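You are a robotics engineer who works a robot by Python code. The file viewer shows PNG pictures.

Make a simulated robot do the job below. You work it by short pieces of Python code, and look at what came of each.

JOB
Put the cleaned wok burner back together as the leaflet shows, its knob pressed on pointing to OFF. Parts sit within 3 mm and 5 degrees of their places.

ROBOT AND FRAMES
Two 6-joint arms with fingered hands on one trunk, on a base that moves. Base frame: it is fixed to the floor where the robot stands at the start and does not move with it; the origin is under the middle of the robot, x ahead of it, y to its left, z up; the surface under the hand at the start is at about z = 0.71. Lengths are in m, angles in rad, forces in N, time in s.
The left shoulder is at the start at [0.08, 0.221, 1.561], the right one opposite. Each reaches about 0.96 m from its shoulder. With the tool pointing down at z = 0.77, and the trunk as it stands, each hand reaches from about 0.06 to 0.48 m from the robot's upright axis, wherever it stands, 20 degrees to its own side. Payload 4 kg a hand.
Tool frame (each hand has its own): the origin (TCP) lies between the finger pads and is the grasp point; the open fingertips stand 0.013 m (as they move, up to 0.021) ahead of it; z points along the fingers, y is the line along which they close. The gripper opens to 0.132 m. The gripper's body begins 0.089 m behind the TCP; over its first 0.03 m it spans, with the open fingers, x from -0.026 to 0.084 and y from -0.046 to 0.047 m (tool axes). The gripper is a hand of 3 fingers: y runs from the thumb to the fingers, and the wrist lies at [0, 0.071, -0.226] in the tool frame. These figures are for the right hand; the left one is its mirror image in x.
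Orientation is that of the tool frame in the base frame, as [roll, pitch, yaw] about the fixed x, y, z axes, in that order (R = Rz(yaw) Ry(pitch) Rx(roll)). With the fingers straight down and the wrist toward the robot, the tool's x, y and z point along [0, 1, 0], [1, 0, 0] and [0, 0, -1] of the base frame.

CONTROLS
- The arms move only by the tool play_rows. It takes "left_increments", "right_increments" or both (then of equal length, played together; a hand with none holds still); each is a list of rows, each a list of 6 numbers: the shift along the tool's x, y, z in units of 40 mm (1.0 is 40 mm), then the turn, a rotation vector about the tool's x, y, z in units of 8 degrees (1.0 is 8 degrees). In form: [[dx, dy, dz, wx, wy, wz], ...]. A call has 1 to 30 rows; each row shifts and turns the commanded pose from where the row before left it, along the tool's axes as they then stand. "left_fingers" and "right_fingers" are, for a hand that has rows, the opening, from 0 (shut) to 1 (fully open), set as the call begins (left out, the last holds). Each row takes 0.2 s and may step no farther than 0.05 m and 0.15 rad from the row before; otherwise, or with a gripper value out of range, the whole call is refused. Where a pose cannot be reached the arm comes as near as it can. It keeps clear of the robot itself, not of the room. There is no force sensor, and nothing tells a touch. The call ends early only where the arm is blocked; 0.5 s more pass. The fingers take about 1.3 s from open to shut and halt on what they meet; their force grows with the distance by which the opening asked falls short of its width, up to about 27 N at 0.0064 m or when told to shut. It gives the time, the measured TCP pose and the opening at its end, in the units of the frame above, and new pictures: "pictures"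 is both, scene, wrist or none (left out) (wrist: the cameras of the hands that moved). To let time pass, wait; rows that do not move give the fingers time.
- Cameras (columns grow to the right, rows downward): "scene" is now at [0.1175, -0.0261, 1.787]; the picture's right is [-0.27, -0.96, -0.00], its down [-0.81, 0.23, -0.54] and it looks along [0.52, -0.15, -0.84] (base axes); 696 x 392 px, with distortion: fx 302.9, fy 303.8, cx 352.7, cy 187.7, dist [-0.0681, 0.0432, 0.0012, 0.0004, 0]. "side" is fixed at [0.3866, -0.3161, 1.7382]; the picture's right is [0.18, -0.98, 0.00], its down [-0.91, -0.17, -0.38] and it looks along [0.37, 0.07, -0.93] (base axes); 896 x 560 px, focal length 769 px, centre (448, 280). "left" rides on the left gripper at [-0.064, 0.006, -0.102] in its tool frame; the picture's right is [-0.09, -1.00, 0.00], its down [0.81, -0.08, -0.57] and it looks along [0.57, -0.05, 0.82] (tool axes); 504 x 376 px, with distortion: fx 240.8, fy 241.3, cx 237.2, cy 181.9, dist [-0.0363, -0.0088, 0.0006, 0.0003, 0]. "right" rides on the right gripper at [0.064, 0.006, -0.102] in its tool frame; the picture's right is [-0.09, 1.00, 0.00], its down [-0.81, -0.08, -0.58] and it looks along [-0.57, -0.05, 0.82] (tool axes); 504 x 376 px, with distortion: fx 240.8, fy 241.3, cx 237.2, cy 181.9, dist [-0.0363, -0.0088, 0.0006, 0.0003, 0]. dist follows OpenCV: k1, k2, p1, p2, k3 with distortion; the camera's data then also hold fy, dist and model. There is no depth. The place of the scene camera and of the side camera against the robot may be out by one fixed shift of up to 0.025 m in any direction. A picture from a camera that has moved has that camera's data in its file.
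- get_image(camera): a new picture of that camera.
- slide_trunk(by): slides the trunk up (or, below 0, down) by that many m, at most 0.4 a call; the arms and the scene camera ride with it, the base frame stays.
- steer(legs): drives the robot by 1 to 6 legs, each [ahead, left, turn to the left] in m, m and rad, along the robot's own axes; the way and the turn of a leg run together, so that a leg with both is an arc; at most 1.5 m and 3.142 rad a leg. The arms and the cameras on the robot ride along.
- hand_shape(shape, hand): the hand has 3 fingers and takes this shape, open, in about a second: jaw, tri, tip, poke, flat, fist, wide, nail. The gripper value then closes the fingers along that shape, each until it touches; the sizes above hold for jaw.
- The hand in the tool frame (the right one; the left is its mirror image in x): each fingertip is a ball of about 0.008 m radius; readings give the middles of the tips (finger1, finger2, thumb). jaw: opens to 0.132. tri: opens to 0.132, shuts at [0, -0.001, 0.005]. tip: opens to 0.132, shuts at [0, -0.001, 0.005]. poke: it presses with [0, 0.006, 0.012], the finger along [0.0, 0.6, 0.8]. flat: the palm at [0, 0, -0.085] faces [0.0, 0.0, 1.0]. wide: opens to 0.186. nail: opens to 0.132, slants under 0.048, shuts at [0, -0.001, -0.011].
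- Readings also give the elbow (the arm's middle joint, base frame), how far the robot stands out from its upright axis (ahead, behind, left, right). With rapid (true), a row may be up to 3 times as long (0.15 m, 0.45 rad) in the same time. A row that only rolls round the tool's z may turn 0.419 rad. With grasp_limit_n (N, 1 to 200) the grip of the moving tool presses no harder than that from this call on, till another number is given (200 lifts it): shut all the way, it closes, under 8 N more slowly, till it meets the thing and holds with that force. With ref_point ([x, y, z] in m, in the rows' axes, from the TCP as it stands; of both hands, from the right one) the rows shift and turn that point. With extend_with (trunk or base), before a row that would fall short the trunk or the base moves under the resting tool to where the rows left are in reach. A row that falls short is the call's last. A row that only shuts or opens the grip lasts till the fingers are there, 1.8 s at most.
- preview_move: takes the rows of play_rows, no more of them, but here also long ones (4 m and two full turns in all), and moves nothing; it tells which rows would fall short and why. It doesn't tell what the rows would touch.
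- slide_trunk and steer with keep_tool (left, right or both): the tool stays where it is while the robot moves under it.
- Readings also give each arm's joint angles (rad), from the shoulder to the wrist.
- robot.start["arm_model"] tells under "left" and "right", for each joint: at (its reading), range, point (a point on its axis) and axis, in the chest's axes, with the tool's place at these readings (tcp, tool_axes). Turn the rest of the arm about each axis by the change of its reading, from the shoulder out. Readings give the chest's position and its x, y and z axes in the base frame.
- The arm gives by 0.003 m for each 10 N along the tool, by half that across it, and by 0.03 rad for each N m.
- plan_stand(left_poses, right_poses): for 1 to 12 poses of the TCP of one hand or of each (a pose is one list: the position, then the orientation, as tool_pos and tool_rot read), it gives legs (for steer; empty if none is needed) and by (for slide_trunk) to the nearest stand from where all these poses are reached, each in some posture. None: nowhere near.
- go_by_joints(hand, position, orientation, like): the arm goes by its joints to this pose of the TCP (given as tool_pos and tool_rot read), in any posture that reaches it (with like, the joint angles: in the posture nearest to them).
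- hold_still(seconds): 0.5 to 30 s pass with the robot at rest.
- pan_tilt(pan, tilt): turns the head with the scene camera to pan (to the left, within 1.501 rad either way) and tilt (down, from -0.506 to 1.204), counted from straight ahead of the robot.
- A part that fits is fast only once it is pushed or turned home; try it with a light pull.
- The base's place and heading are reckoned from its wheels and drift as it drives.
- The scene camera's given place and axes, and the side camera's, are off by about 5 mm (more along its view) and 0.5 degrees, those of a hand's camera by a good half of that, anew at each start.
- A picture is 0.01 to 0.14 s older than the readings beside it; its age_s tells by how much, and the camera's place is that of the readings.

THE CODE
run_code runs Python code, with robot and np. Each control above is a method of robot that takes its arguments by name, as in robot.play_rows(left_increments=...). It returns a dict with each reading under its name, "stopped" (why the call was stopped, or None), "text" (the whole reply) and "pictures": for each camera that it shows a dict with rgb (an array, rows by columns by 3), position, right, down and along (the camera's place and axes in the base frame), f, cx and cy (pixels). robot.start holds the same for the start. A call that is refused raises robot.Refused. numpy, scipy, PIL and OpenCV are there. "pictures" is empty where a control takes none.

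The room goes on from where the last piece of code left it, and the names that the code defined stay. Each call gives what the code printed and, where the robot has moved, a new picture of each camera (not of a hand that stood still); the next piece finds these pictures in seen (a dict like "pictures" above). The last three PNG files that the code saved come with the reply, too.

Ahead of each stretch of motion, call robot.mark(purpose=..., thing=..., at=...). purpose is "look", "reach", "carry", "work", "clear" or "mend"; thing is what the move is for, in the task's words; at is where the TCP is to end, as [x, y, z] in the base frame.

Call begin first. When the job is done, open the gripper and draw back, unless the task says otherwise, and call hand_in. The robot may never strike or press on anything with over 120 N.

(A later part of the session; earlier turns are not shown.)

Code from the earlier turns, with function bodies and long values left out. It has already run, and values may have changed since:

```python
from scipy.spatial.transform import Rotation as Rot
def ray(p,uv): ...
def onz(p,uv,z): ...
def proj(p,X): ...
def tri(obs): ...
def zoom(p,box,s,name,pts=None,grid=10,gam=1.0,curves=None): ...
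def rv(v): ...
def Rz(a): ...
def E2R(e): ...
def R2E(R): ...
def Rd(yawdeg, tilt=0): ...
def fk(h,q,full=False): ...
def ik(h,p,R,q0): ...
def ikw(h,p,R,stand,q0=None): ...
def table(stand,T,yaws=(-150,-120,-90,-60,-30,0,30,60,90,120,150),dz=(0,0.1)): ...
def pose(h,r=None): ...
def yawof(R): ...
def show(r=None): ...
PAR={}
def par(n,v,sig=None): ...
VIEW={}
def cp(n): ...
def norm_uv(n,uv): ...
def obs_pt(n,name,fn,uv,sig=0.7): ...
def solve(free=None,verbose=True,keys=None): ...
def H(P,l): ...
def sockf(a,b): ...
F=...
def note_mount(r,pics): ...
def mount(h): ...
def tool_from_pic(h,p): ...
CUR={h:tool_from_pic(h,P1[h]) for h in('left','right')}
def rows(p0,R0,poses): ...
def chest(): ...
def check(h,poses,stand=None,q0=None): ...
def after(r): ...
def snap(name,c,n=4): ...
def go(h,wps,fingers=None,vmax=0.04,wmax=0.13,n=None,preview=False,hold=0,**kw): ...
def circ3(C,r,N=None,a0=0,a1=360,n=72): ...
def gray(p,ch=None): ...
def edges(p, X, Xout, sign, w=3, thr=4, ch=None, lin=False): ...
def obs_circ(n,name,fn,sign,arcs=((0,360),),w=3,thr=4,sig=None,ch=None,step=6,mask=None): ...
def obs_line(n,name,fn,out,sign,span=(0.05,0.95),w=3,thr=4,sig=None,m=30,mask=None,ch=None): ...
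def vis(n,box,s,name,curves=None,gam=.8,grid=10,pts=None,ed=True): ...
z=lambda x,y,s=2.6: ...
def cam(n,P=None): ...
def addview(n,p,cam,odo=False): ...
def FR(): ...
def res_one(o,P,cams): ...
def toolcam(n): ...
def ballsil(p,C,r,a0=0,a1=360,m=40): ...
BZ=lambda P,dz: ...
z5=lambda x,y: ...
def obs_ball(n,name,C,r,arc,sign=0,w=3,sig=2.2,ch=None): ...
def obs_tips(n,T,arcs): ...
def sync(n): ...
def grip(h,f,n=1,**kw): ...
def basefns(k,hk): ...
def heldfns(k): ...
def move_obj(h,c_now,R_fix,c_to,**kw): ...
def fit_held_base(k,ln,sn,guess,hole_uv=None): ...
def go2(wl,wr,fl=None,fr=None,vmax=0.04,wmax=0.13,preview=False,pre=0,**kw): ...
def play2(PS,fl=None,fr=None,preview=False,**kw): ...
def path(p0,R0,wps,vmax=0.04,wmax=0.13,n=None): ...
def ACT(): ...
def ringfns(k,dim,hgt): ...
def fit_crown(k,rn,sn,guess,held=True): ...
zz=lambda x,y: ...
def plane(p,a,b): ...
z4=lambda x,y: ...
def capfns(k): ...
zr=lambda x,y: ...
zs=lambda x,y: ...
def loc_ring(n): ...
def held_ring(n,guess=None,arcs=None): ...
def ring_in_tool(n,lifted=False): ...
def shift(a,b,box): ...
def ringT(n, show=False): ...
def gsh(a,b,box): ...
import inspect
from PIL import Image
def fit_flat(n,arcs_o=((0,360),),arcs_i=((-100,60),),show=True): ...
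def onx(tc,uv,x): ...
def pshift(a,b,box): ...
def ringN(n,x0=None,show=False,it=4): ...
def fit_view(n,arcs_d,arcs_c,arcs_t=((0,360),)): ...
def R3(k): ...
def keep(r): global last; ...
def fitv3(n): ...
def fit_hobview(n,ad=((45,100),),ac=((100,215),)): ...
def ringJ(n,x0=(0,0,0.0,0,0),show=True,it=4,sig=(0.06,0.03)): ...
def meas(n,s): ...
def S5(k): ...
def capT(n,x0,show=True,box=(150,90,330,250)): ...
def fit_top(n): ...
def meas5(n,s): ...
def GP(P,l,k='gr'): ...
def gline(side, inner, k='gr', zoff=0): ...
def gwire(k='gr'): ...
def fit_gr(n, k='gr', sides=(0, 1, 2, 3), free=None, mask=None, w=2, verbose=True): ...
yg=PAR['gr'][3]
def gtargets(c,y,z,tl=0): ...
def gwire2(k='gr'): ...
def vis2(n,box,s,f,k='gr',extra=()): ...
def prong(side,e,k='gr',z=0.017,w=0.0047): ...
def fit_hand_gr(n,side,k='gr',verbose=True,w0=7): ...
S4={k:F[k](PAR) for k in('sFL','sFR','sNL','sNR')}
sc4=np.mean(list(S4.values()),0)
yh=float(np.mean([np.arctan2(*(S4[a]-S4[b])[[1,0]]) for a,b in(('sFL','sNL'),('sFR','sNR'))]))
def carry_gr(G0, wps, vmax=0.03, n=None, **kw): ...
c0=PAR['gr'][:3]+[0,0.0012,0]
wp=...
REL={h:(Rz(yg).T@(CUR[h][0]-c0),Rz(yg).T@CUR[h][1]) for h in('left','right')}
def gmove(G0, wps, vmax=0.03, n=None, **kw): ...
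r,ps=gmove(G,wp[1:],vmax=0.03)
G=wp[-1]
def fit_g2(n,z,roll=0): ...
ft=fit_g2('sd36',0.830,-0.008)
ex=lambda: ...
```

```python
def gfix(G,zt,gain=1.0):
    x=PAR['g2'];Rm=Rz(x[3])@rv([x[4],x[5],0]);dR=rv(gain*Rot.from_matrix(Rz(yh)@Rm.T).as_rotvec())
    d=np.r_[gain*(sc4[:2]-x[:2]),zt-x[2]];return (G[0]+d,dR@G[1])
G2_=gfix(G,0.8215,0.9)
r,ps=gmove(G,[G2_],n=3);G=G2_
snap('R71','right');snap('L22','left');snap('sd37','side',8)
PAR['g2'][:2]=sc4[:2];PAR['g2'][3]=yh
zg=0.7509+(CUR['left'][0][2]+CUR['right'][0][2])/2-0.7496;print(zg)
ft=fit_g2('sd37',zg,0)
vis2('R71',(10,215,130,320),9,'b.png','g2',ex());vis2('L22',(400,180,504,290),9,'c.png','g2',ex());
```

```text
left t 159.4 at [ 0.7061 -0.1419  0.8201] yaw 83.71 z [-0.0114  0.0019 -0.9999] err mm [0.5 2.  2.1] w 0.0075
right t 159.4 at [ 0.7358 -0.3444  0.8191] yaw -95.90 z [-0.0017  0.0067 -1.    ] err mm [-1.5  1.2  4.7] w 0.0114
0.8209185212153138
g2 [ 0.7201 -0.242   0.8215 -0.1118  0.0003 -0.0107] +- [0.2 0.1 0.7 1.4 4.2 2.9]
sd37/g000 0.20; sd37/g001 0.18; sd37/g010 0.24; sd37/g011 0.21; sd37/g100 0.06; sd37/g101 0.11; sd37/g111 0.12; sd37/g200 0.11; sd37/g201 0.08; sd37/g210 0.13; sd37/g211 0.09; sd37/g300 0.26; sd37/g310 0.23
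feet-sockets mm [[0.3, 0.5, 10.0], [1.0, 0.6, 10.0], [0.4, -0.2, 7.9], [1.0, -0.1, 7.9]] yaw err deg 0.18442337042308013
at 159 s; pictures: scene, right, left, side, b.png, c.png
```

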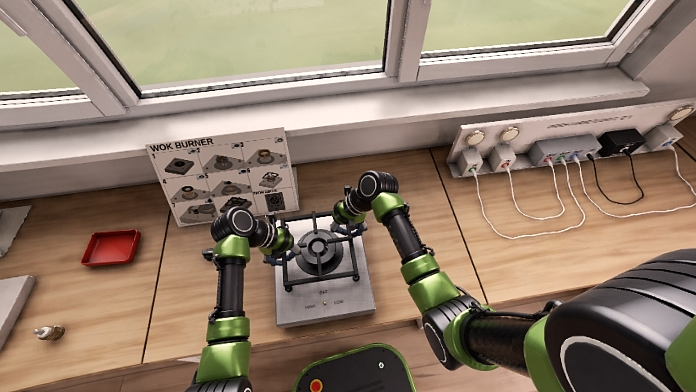

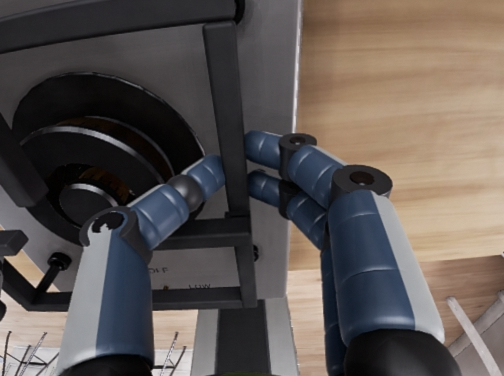

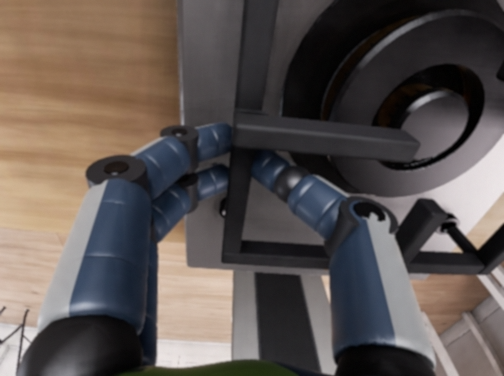

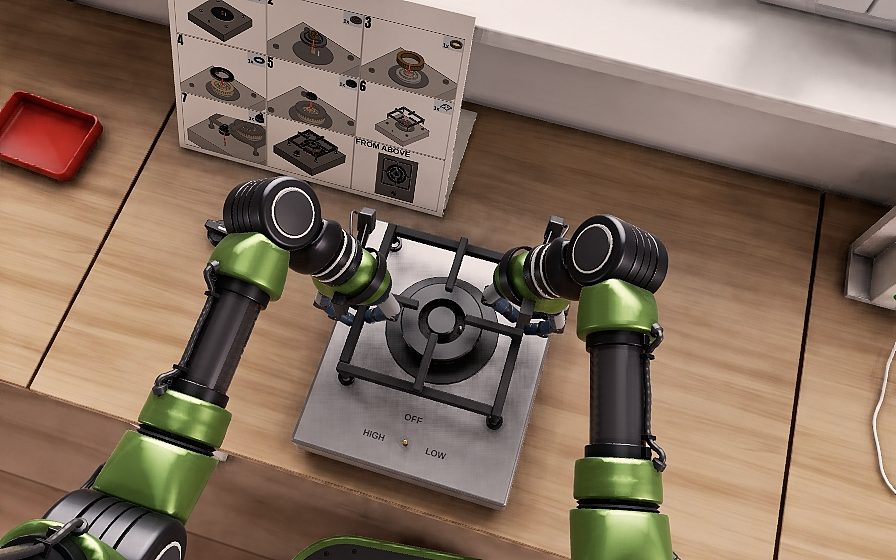

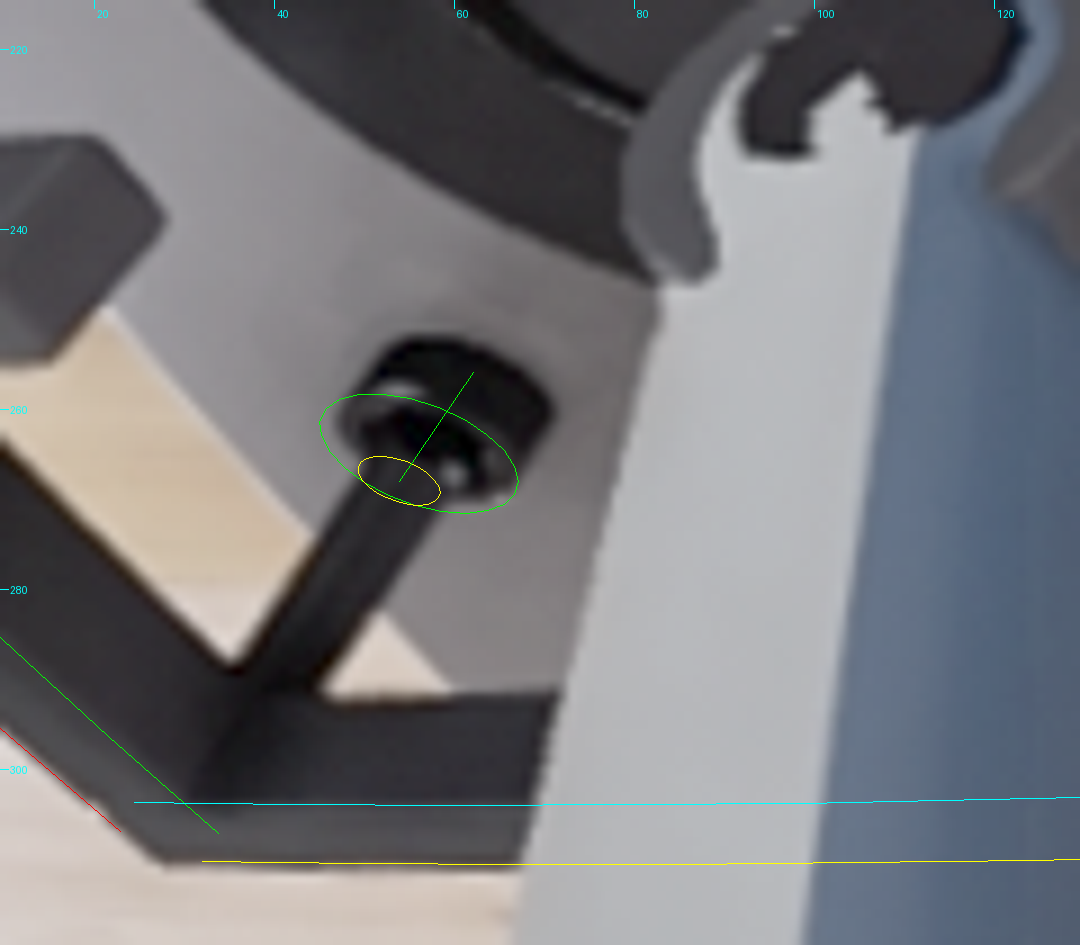

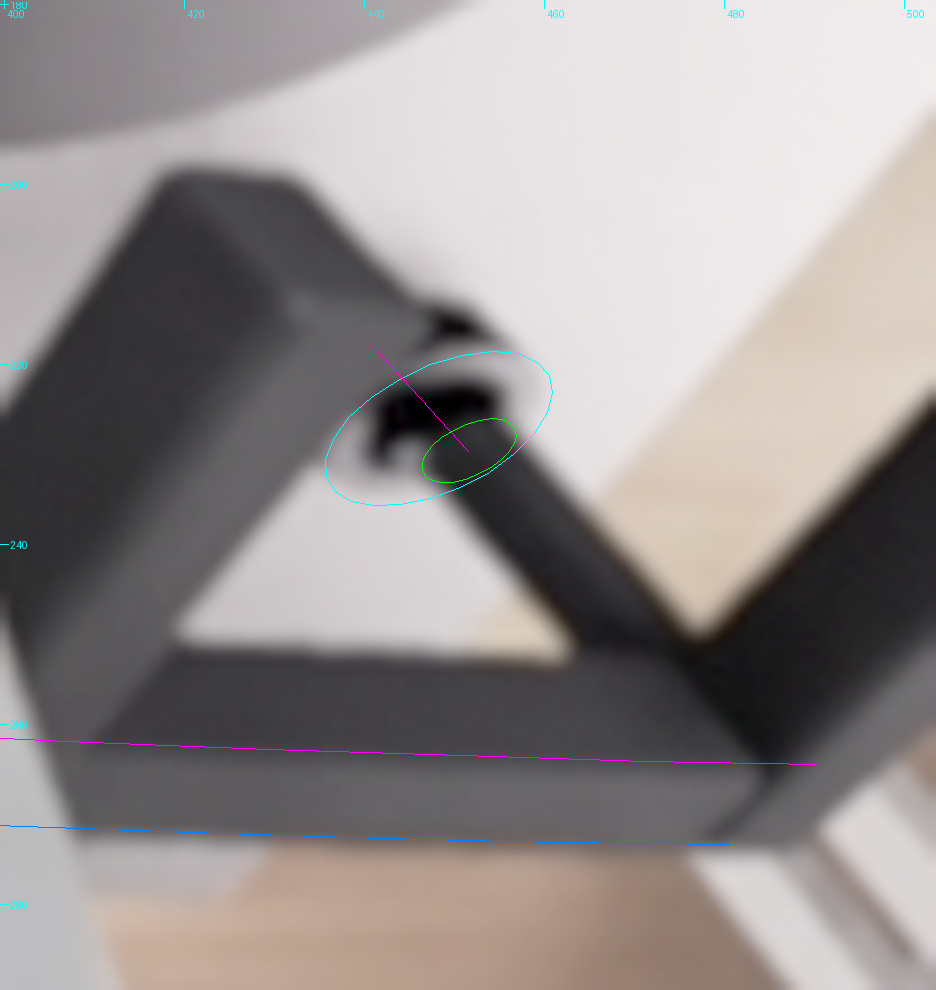

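```python
G2_=gfix(G,0.8092,0.5)
r,ps=gmove(G,[G2_],n=4);G=G2_
snap('R72','right');snap('L23','left');snap('sd38','side',8)
zg=0.7509+(CUR['left'][0][2]+CUR['right'][0][2])/2-0.7496;print(zg)
ft=fit_g2('sd38',zg,0)
print(pshift('R71','R72',(150,215,260,255)),pshift('R71','R72',(20,265,70,312)),pshift('L22','L23',(450,235,495,278)))
vis2('R72',(10,215,130,320),9,'b.png','g2',ex());vis2('L23',(400,180,504,290),9,'c.png','g2',ex());
```

```text
left t 160.4 at [ 0.7053 -0.1435  0.8083] yaw 83.83 z [-0.0187  0.0097 -0.9998] err mm [-0.2  0.5  2.4] w 0.0075
right t 160.4 at [ 0.736  -0.3451  0.8071] yaw -95.86 z [-0.0119  0.0074 -0.9999] err mm [-0.9  0.6  5.1] w 0.0113
0.8089951218608848
g2 [ 0.7201 -0.2425  0.8098 -0.1111  0.001  -0.0064] +- [0.2 0.1 0.7 1.4 4.2 2.9]
sd38/g000 0.16; sd38/g001 0.15; sd38/g010 0.24; sd38/g011 0.18; sd38/g100 0.06; sd38/g101 0.12; sd38/g111 0.06; sd38/g200 0.11; sd38/g201 0.06; sd38/g210 0.17; sd38/g211 0.11; sd38/g300 0.33; sd38/g310 0.26
feet-sockets mm [[0.1, 0.1, -2.0], [0.8, 0.1, -2.2], [0.1, -0.7, -3.3], [0.9, -0.6, -3.5]] yaw err deg 0.2215038163455123
[0.06 0.14 0.96] [-0.13 -0.02  0.9 ] [1.84 1.92 0.98]
at 160 s; pictures: scene, right, left, side, b.png, c.png
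```

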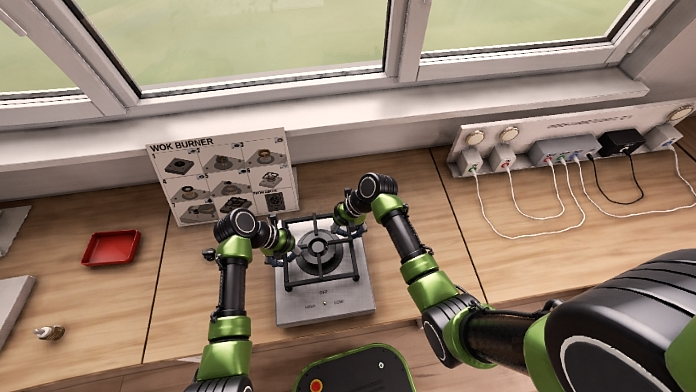

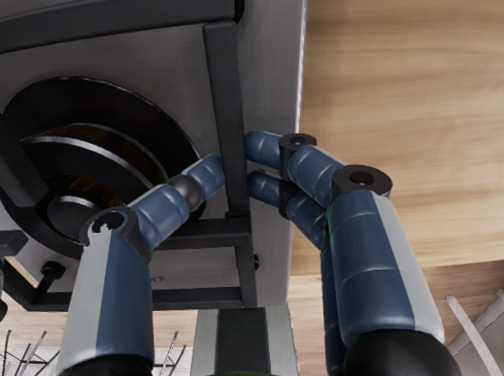

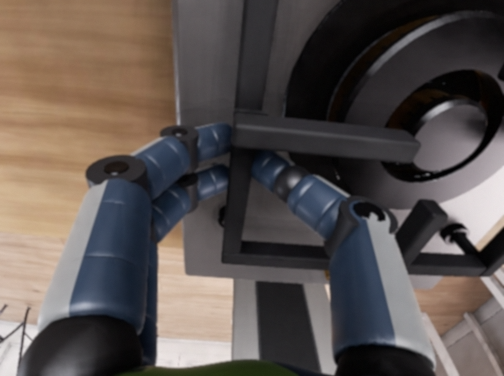

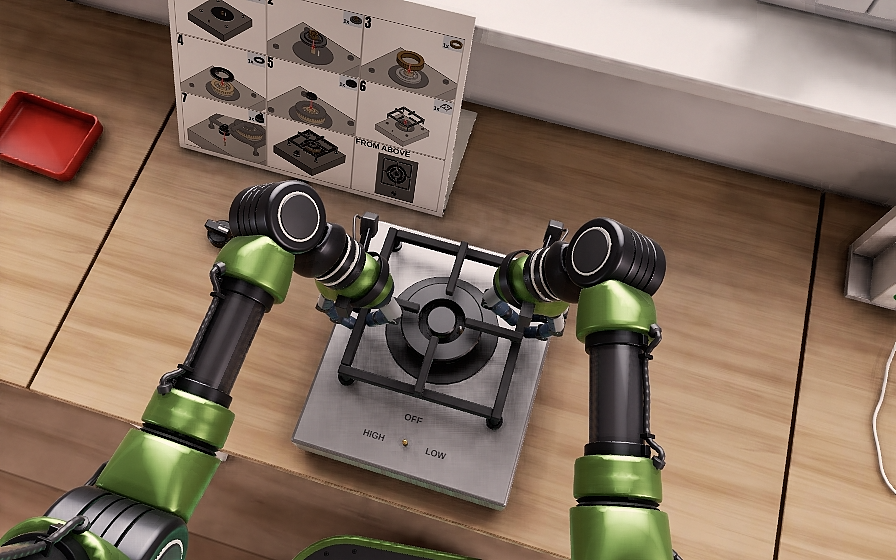

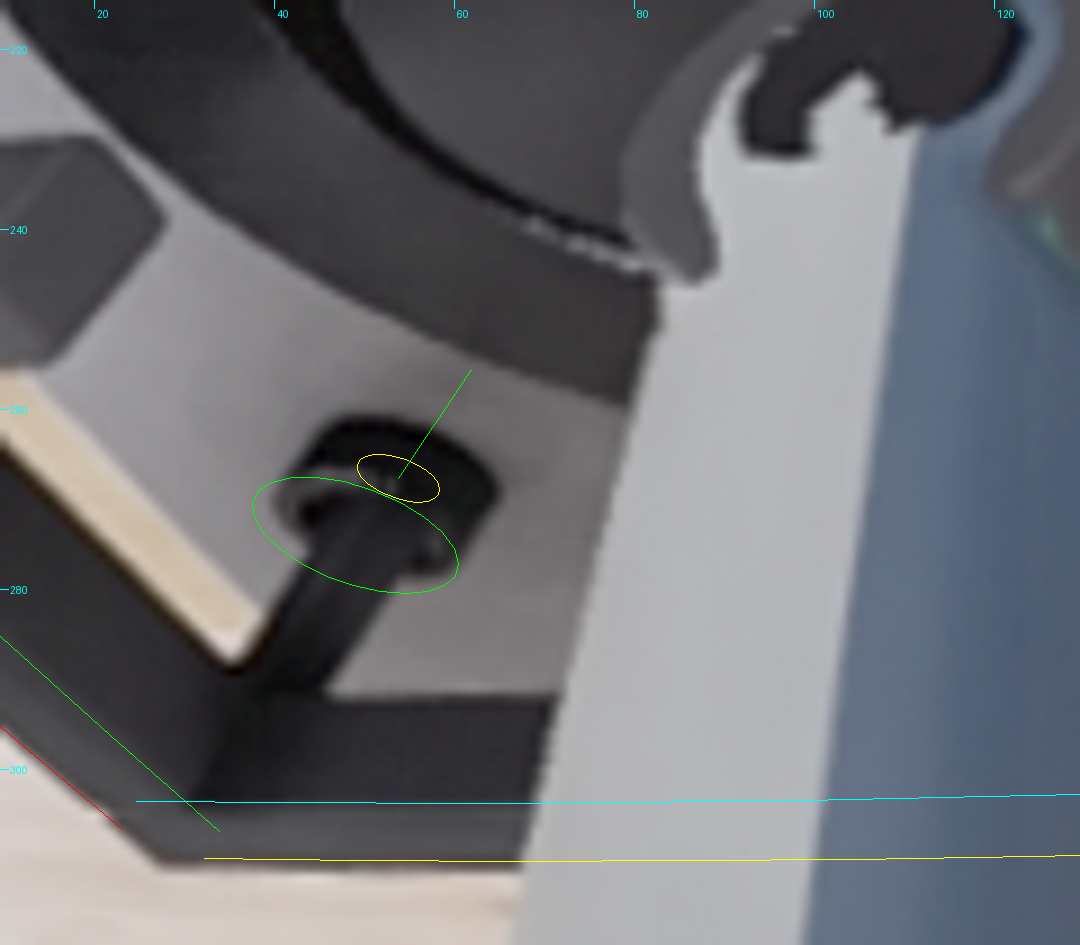

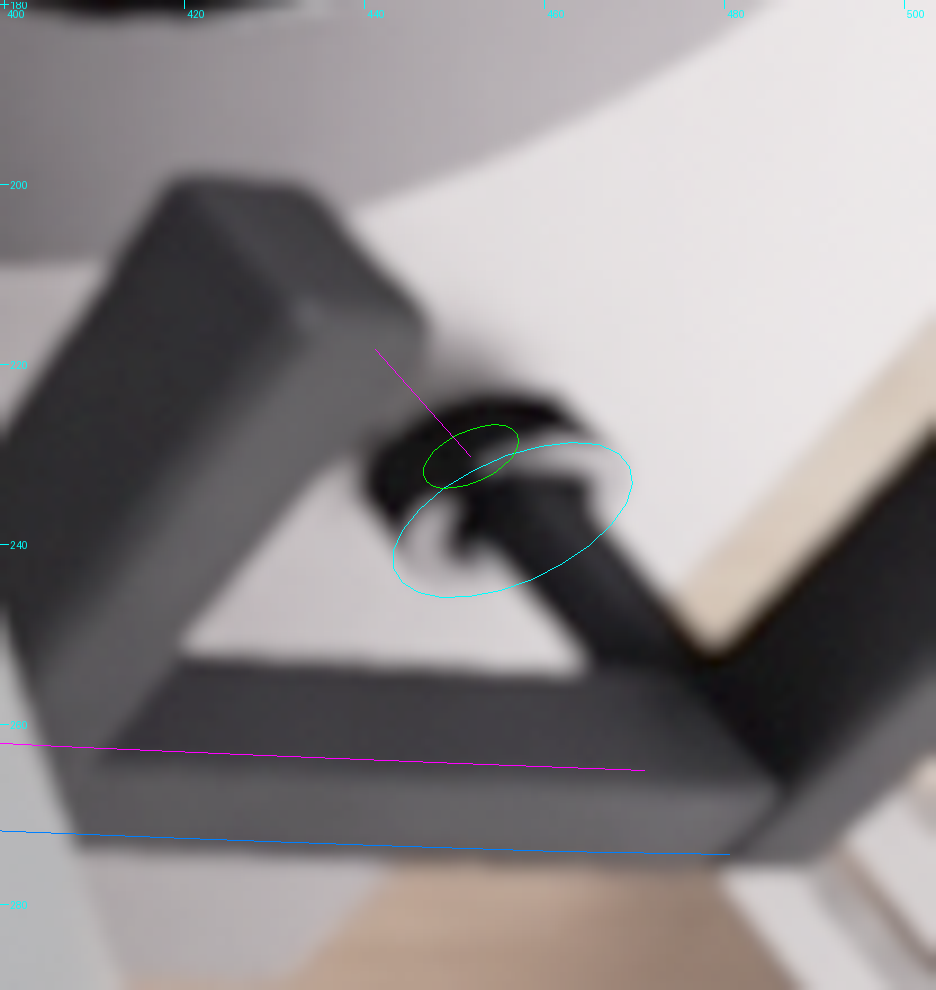

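```python
robot.mark(purpose='clear',thing='pan support',at=[0.736,-0.345,0.88])
r=after(robot.play_rows(left_increments=[[0.]*6],right_increments=[[0.]*6],left_fingers=0.22,right_fingers=0.22,pictures='wrist'))
snap('R73','right');snap('L24','left');snap('sd39','side',8)
print(pshift('sd38','sd39',(340,345,505,430)),pshift('R72','R73',(150,215,260,255)),pshift('L23','L24',(300,110,420,165)))
ft=fit_g2('sd39',0.8087,0)
# knob from the still side and scene pictures
ps_=cp('sd33')
for nm,uv in [('ridge tail a',(207.5,219)),('ridge tail b',(204.3,224)),('head a',(229.5,227.5)),('head b',(226,233)),('mark0',(217.7,226.5)),('mark1',(227.3,230.2))]:
    print(nm,[np.round(onz(ps_,uv,z),4) for z in (0.735,0.74)])
for nm,uv in [('base R',(236.3,235)),('base B',(221.5,247.5)),('base L',(206.3,233))]: print(nm,[np.round(onz(ps_,uv,z),4) for z in (0.71,0.72)])
zoom(VIEW['R65']['p'],(45,165,95,215),16,'a.png',gam=.5,grid=5)
print([k for k in VIEW if VIEW[k]['cam']=='left' and 0<proj(cp(k),np.array([[0.85,0.05,0.72]]))[0][0]<504 and 0<proj(cp(k),np.array([[0.85,0.05,0.72]]))[0][1]<376 and (np.array([0.85,0.05,0.72])-cp(k)['position'])@cp(k)['along']>0])
```

```text
[ 0.   -0.04  0.99] [-4.43 -7.55  0.72] [-0.01  0.18  0.99]
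g2 [ 0.7203 -0.2425  0.8095 -0.1108  0.0012 -0.0018] +- [0.2 0.1 0.7 1.4 4.2 2.9]
sd39/g000 0.13; sd39/g001 0.19; sd39/g010 0.19; sd39/g011 0.16; sd39/g100 0.06; sd39/g101 0.13; sd39/g111 0.05; sd39/g200 0.08; sd39/g201 0.10; sd39/g210 0.15; sd39/g211 0.09; sd39/g300 0.33; sd39/g310 0.21
feet-sockets mm [[0.0, 0.2, -2.8], [0.9, 0.3, -3.0], [0.1, -0.6, -3.1], [0.9, -0.5, -3.4]] yaw err deg 0.23825645490752878
ridge tail a [array([0.8357, 0.1231, 0.735 ]), array([0.8335, 0.121 , 0.74  ])]
ridge tail b [array([0.8271, 0.1253, 0.735 ]), array([0.825 , 0.1231, 0.74  ])]
head a [array([0.8281, 0.088 , 0.735 ]), array([0.826, 0.086, 0.74 ])]
head b [array([0.8188, 0.0904, 0.735 ]), array([0.8167, 0.0884, 0.74  ])]
mark0 [array([0.8267, 0.1052, 0.735 ]), array([0.8245, 0.1031, 0.74  ])]
mark1 [array([0.8234, 0.0899, 0.735 ]), array([0.8213, 0.0879, 0.74  ])]
base R [array([0.8288, 0.0846, 0.71  ]), array([0.8246, 0.0808, 0.72  ])]
base B [array([0.8055, 0.1003, 0.71  ]), array([0.8015, 0.0963, 0.72  ])]
base L [array([0.8242, 0.129 , 0.71  ]), array([0.82  , 0.1247, 0.72  ])]
['L0', 'L1', 'L2', 'L3', 'L4', 'L10', 'L11', 'L16']
at 162 s; pictures: scene, right, left, side, a.png
```

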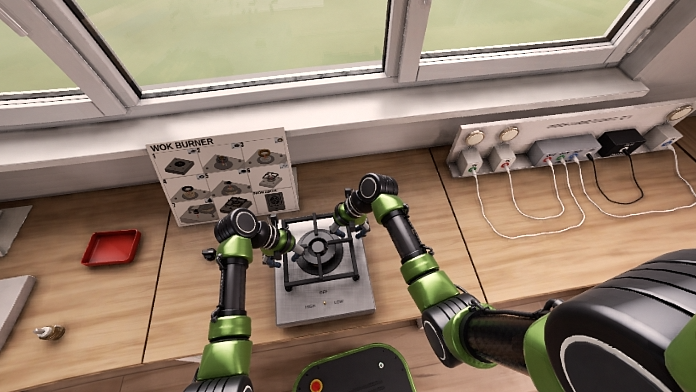

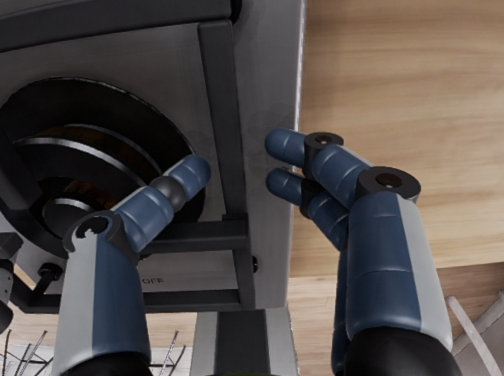

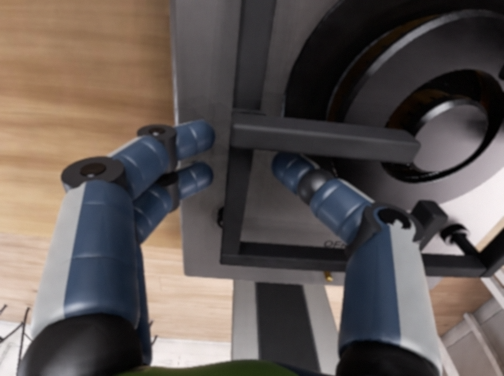

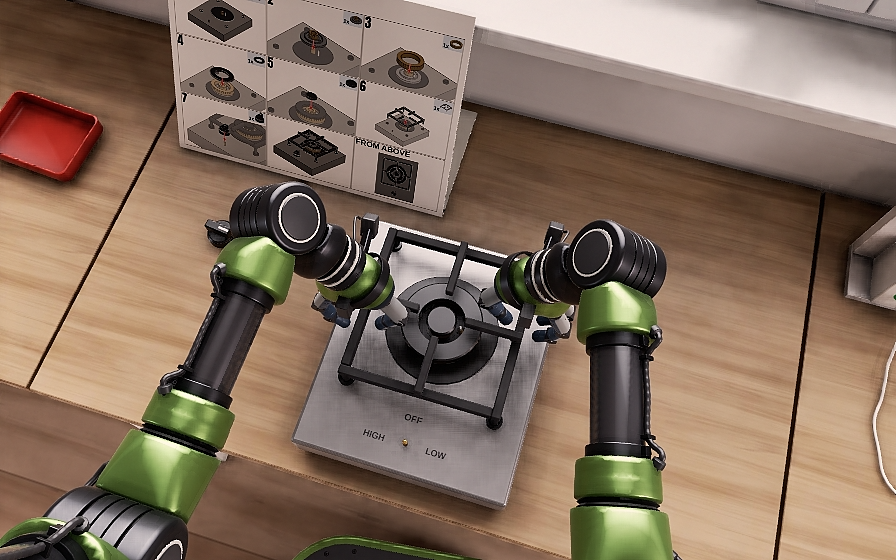

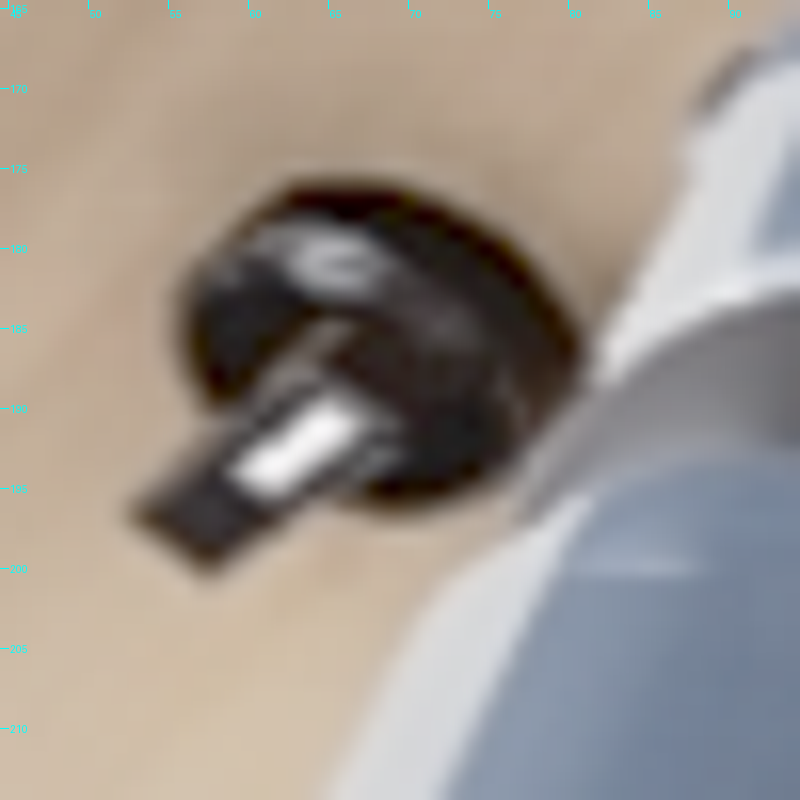

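```python
kp=np.array([[0.826,0.105,0.722]]);ims=[]
for k in VIEW:
    if VIEW[k]['cam'] in('left','right'):
        p=cp(k);v=kp[0]-p['position'];d=v@p['along']
        if d>0 and np.linalg.norm(v)<1.6*d:
            u,w_=proj(p,kp)[0]
            if 10<u<494 and 3<w_<370 and np.linalg.norm(v)<0.45:
                hw=int(241*0.04/d);im=zoom(p,(int(u)-hw,int(w_)-hw,int(u)+hw,int(w_)+hw),300/(2*hw),None,gam=.55,grid=0);ims.append((k,im,np.linalg.norm(v)))
print([(k,round(d,2)) for k,_,d in ims])
M=Image.new('RGB',(1500,300*((len(ims)+4)//5)))
for i,(k,im,_) in enumerate(ims): M.paste(im,(300*(i%5),300*(i//5)))
M.save('a.png')
zoom(VIEW['R45']['p'],(0,150,80,230),12,'b.png',gam=.5,grid=0)
zoom(VIEW['sd33']['p'],(365,140,430,205),14,'c.png',gam=.5,grid=0);
```

```text
[('L4', np.float64(0.44)), ('L11', np.float64(0.45))]
at 162 s; pictures: a.png, b.png, c.png
```

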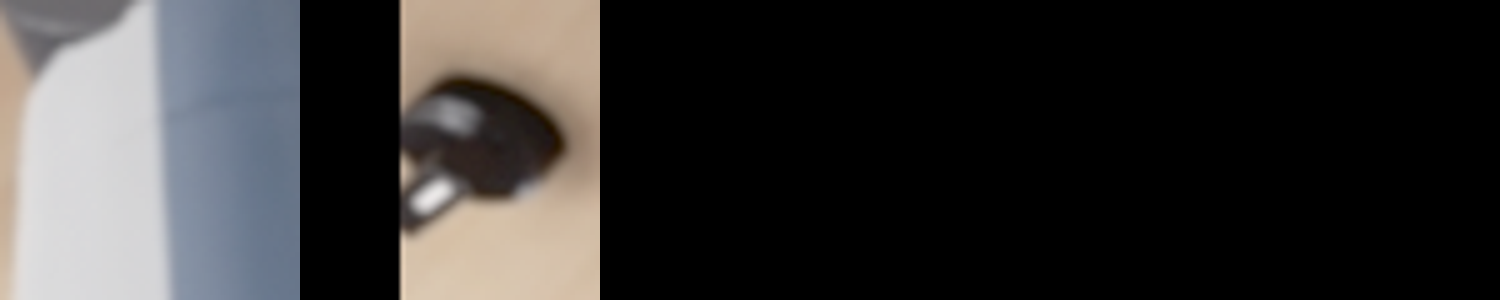

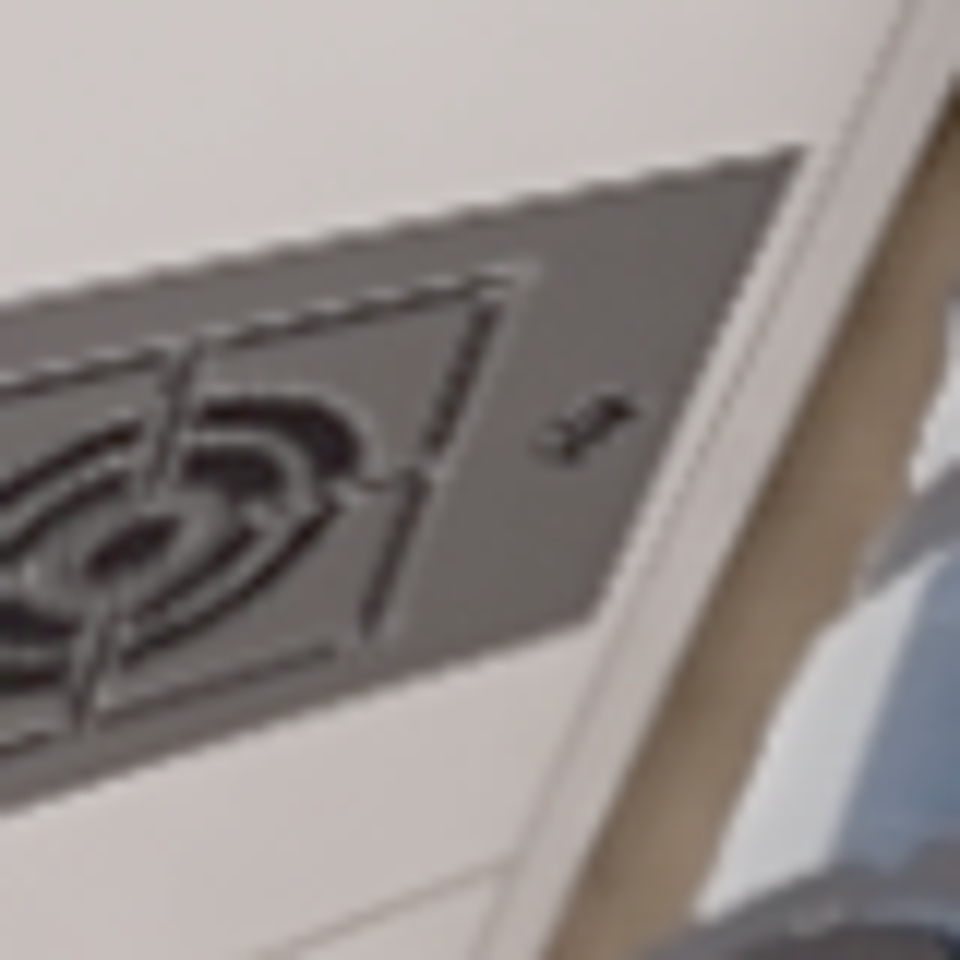

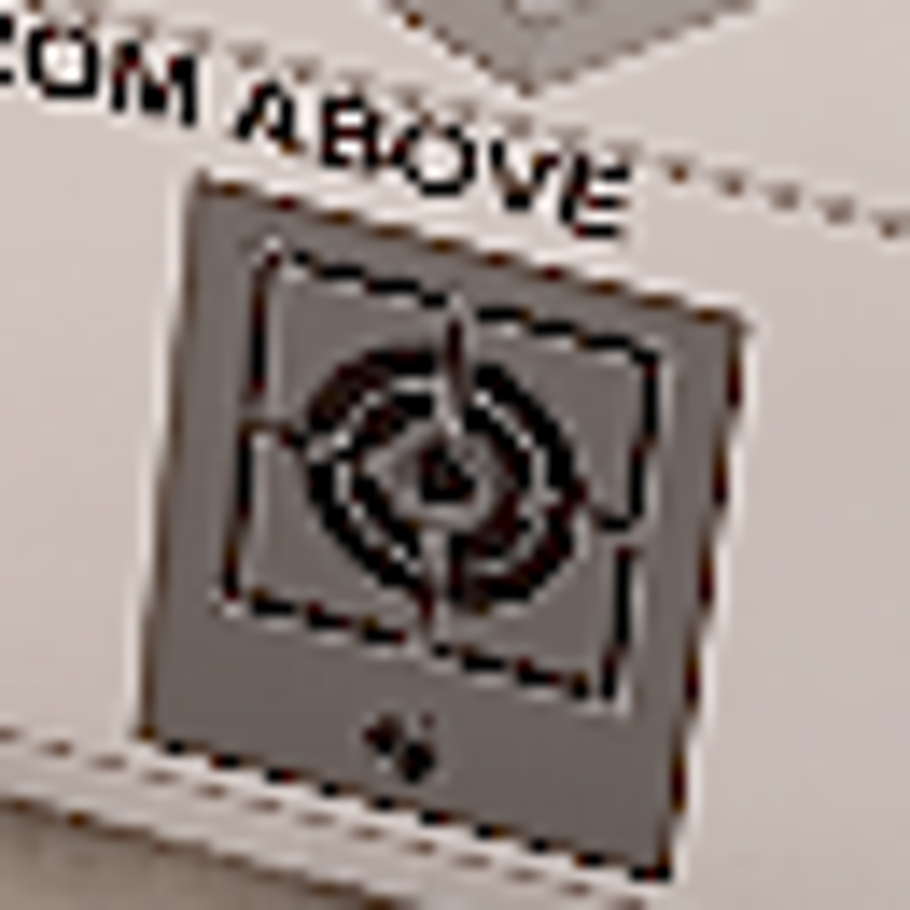

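```python
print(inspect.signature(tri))
def tri2(obs):
    A=np.zeros((3,3));b=np.zeros(3)
    for n,uv in obs:
        p=cp(n);v=ray(p,np.array([uv],float))[0];v=v/np.linalg.norm(v);Q=np.eye(3)-np.outer(v,v);A+=Q;b+=Q@p['position']
    X=np.linalg.solve(A,b);return X,[np.round(proj(cp(n),X[None])[0]-uv,1) for n,uv in obs]
print(tri2([('sd33',(222.5,228.3)),('R65',(63,192.6))]));print(tri2([('sd33',(206,221.5)),('R65',(55.3,198.3))]))
par('kn',[0.826,0.105,0.71,np.radians(-102.5)],[0.01,0.01,0.002,0.1]);par('kns',[0.021,0.016,0.031,0.018,0.005],0.005)
def KP(l,P=None,k='kn'):
    x=(P or PAR)[k];return x[:3]+(Rz(x[3])@np.array(l,float).T).T
def kwire(k='kn'):
    r,hb,hr,L,w=PAR['kns'];c=PAR[k][:3]
    top=[[L,w,hr],[L,-w,hr],[-L,-w,hr],[-L,w,hr],[L,w,hr]]
    return [circ3(c,r),circ3(c+[0,0,hb-0.003],r),circ3(c+[0,0,hb],r-0.003),KP(top,k=k),KP(np.array(top)*[1,1,0]+[0,0,hb],k=k),KP([[0.002,0,hr],[L,0,hr]],k=k)]
vis('sd33',(195,208,247,260),18,'a.png',gam=.6,grid=5,curves=kwire(),ed=False);vis('R65',(45,165,95,215),16,'b.png',gam=.5,grid=5,curves=kwire(),ed=False)
def best(h,p,R,st):
    out=(-9,None)
    for q0 in([0.3,0.3,0,1.5,0.6,-1.5,1.8],[0.3,0.3,0,1.5,0.0,-1.8,0.3],[0.3,0.5,0,1.0,-0.4,-1.8,-0.5],[-0.3,0.2,0,1.8,0.3,-1.5,2.8],[-0.6,0.3,0,1.5,0.6,-1.2,2.0]):
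        q,e,m=ikw(h,p,R,st,np.array(q0,float))
        if e<1e-3 and m>out[0]: out=(m,q)
    return out
for T in(1.28,1.36,1.433):
    st=(0.235,-0.240,0.004,T)
    print(T,'knob L',[(y,round(best('left',np.array([0.826,0.105,0.735]),Rd(y),st)[0],2)) for y in(-45,-30,-12,0,15,30,45,60,77,167)])
    print(T,'spin L',[(y,round(best('left',np.array([0.5645,-0.224,0.795]),Rd(y),st)[0],2)) for y in(50,83,96,110,126,140,156,173)])
    print(T,'knob R',[(y,round(best('right',np.array([0.826,0.105,0.735]),Rd(y),st)[0],2)) for y in(-192,-170,-150,-130,-102,-12)])
    print(T,'spin R',[(y,round(best('right',np.array([0.5645,-0.224,0.795]),Rd(y),st)[0],2)) for y in(-97,-74,-54,-34,-6,83)])
```

```text
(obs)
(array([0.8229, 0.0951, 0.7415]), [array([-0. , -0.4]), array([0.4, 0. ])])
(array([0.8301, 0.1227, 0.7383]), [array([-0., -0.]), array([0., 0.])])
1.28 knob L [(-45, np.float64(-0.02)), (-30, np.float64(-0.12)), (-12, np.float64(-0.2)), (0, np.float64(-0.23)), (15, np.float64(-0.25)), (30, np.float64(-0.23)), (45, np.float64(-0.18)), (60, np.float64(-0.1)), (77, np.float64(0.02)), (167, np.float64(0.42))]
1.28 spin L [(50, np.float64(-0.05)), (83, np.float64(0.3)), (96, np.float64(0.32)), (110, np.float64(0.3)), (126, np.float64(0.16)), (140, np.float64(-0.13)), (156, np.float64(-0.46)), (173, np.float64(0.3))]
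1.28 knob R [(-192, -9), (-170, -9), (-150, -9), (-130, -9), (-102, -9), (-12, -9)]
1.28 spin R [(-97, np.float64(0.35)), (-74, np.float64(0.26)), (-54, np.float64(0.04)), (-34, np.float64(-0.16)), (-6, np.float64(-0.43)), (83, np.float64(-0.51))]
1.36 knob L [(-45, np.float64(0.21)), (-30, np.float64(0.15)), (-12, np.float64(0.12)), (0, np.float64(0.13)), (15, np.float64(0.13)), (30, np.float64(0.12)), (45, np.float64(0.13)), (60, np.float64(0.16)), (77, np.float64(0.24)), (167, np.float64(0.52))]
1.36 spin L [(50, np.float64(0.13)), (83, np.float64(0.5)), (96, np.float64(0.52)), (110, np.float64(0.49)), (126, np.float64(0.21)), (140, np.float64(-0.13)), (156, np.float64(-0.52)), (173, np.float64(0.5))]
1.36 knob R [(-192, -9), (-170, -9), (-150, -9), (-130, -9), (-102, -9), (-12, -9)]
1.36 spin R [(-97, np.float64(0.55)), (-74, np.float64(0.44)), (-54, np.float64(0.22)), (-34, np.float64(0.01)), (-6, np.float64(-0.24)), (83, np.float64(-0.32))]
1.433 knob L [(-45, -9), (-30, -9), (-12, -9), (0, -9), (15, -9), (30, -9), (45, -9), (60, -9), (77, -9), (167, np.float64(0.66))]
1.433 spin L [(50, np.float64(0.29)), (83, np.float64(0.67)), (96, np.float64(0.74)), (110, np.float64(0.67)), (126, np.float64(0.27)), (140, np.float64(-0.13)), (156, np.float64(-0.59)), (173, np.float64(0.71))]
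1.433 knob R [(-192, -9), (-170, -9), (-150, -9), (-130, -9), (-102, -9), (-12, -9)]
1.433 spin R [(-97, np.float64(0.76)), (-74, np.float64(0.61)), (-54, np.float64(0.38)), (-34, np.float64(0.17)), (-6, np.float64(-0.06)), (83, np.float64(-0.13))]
at 162 s; pictures: a.png, b.png
```

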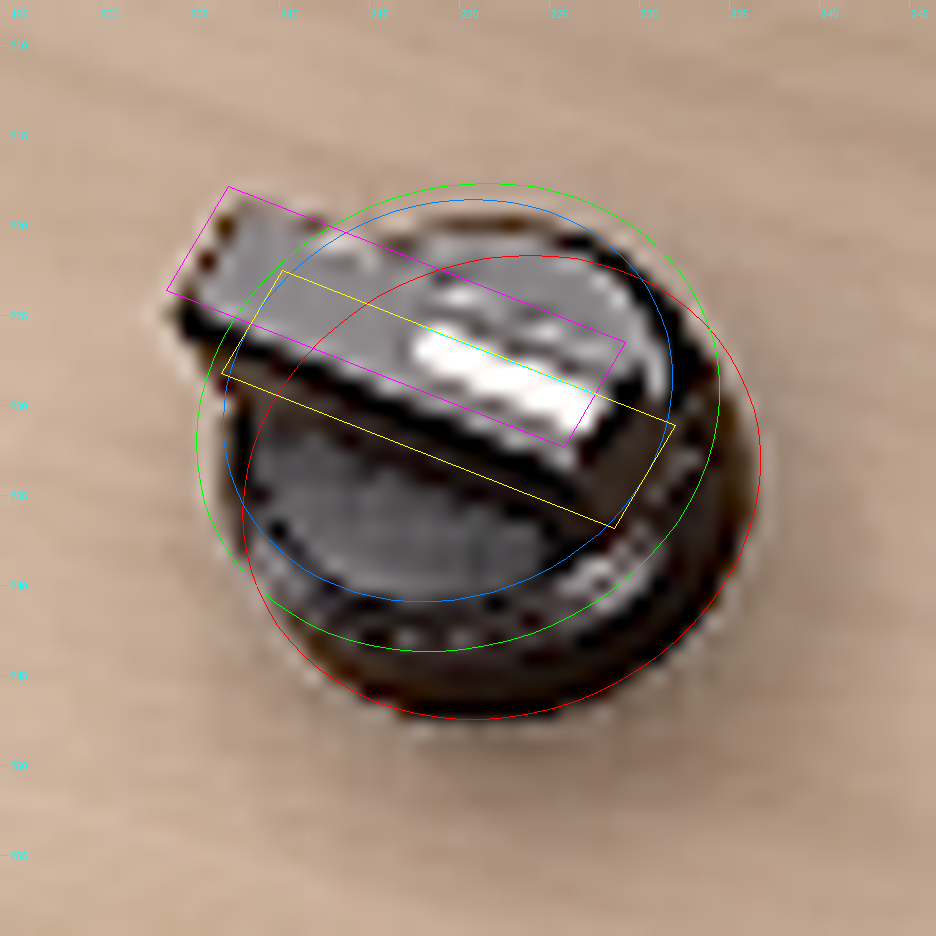

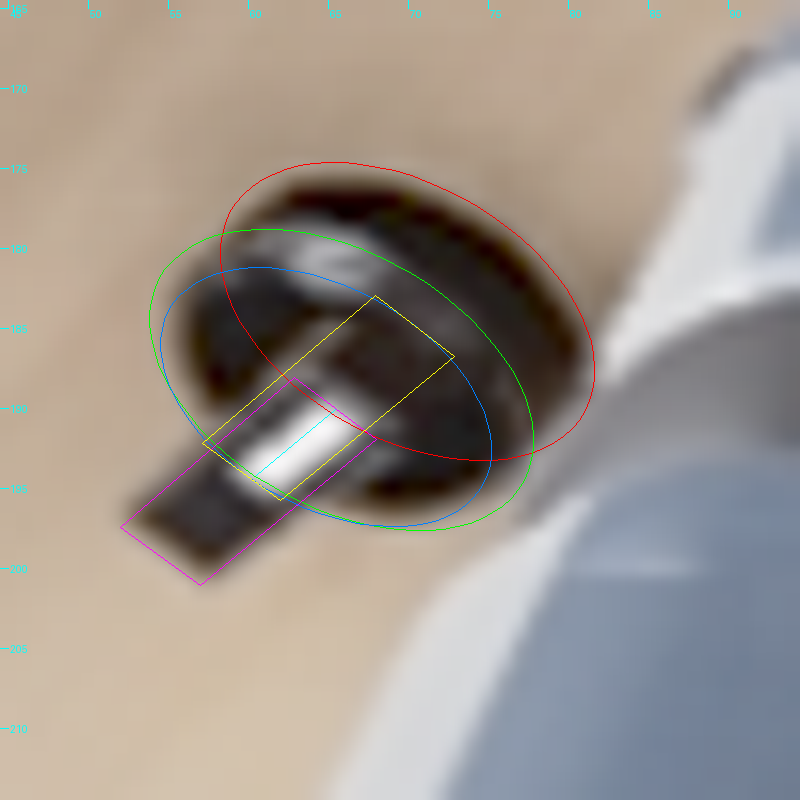

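```python
PAR['kns'][:]=[0.020,0.014,0.029,0.0178,0.005];PAR['kn'][:2]=[0.8255,0.105]
kxy=PAR['kn'][:2].copy();spin=F['spin'](PAR);print(spin)
st=(0.235,-0.240,0.004,1.433)
for y in(-12.5,10,35,60):
    print(y,[(z,round(float(best('left',np.r_[kxy,z],Rd(y),st)[0]),2)) for z in(0.755,0.765,0.775,0.79,0.81,0.83,0.85)])
# right hand's parking poses from which its camera sees the spindle
def campose(h,p,R):
    tc=toolcam('R73' if h=='right' else 'L24');q=dict(tc);q['position']=p+R@tc['position']
    for k in('right','down','along'): q[k]=R@tc[k]
    return q
st2=(0.235,-0.240,0.004,1.385)
for p,y,roll in[((0.62,-0.42,0.84),-130,0),((0.62,-0.44,0.84),-135,0),((0.60,-0.44,0.84),-135,-15),((0.60,-0.46,0.84),-145,-15),((0.60,-0.46,0.84),-150,-25),((0.58,-0.46,0.84),-150,-25),((0.64,-0.44,0.85),-140,0)]:
    R=Rd(y)@rv([0,np.radians(roll),0]);q=campose('right',np.array(p),R)
    print(p,y,roll,'px',np.round(proj(q,np.array([spin,spin+[0,0,0.04]]))).tolist(),'dist %.2f'%np.linalg.norm(spin-q['position']),'heading %.0f'%np.degrees(np.arctan2(*(spin-q['position'])[[1,0]])),check('right',[(np.array(p),R)],st2)[0])
```

```text
[ 0.5642 -0.2243  0.781 ]
-12.5 [(0.755, -9.0), (0.765, -9.0), (0.775, -9.0), (0.79, -9.0), (0.81, 0.11), (0.83, 0.0), (0.85, -0.08)]
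10 [(0.755, -9.0), (0.765, -9.0), (0.775, -9.0), (0.79, -9.0), (0.81, 0.11), (0.83, -0.02), (0.85, -0.11)]
35 [(0.755, -9.0), (0.765, -9.0), (0.775, -9.0), (0.79, -9.0), (0.81, 0.1), (0.83, -0.0), (0.85, -0.09)]
60 [(0.755, -9.0), (0.765, -9.0), (0.775, 0.18), (0.79, 0.25), (0.81, 0.15), (0.83, 0.07), (0.85, 0.01)]
(0.62, -0.42, 0.84) -130 0 px [[152.0, 276.0], [141.0, 310.0]] dist 0.31 heading 113 [0.43]
(0.62, -0.44, 0.84) -135 0 px [[159.0, 287.0], [150.0, 321.0]] dist 0.33 heading 110 [0.42]
(0.6, -0.44, 0.84) -135 -15 px [[149.0, 240.0], [142.0, 271.0]] dist 0.33 heading 109 [0.41]
(0.6, -0.46, 0.84) -145 -15 px [[174.0, 251.0], [169.0, 280.0]] dist 0.35 heading 105 [0.47]
(0.6, -0.46, 0.84) -150 -25 px [[189.0, 224.0], [187.0, 252.0]] dist 0.36 heading 104 [0.41]
(0.58, -0.46, 0.84) -150 -25 px [[175.0, 222.0], [173.0, 250.0]] dist 0.36 heading 101 [0.39]
(0.64, -0.44, 0.85) -140 0 px [[191.0, 288.0], [185.0, 320.0]] dist 0.34 heading 113 [0.43]
at 162 s; pictures: none, as the robot has not moved
```

```python
print([np.round(onz(cp('sd33'),uv,0.71),3) for uv in((180,149),(443,215))])
def lean(R,deg,hd=10):  # fingers lean away from the robot, toward heading hd
    a=np.radians(hd);return rv(np.radians(deg)*np.array([np.sin(a),-np.cos(a),0]))@R
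Rk=Rd(-12.5);Rpark=Rd(-145)@rv([0,np.radians(-15),0])
pl,Rl=CUR['left'];pr,Rr=CUR['right']
up={'left':[(pl+[0,0.004,0.05],Rl)],'right':[(pr+[0,-0.004,0.05],Rr)]}
wl=[(np.array([0.745,-0.06,0.862]),lean(Rd(74),3)),(np.array([0.80,0.05,0.835]),lean(Rd(40),8)),(np.r_[kxy+[-0.003,-0.005],0.818],lean(Rd(0),3)),(np.r_[kxy,0.812],Rk)]
wr=[(np.array([0.69,-0.41,0.87]),Rd(-115)),(np.array([0.60,-0.455,0.85]),Rpark)]
save=dict(CUR)
go2(up['left']+wl,up['right']+wr,preview=True,vmax=0.04);
```

```text
[array([0.955, 0.211, 0.71 ]), array([ 0.915, -0.208,  0.71 ])]
left 17 ([0.39, 0.31, 0.23, 0.16, 0.07, 0.02, -0.01, -0.03, -0.05, -0.06, -0.07, -0.06, -0.04, -0.01, 0.03, 0.08, 0.1], array([ 0.1791,  0.7195,  0.    ,  0.5434, -0.2709, -1.912 , -0.4048]))
right 17 ([0.53, 0.49, 0.43, 0.43, 0.44, 0.46, 0.48, 0.51, 0.53, 0.55, 0.56, 0.56, 0.57, 0.57, 0.57, 0.57, 0.57], array([ 0.3178, -0.2892,  0.    ,  1.9815,  0.6932, -1.4363,  2.3081]))
left hand would fall short: row 8, 9, 10, 11, 12, 13, 14, 15, 16 (row 8: joint 5 at its end (1 is at the shoulder); short by 0.024 m and 0.14 rad; another posture of the arm reaches the last pose; with extend_with the robot looks for a place from which the rows are in reach)
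left fingertips at the last pose, as now bent (base frame): [[0.845, 0.087, 0.806], [0.85, 0.111, 0.806], [0.802, 0.109, 0.807]]
right fingertips at the last pose, as now bent (base frame): [[0.587, -0.476, 0.843], [0.574, -0.457, 0.85], [0.617, -0.441, 0.847]]
at 162 s; pictures: scene, side
```

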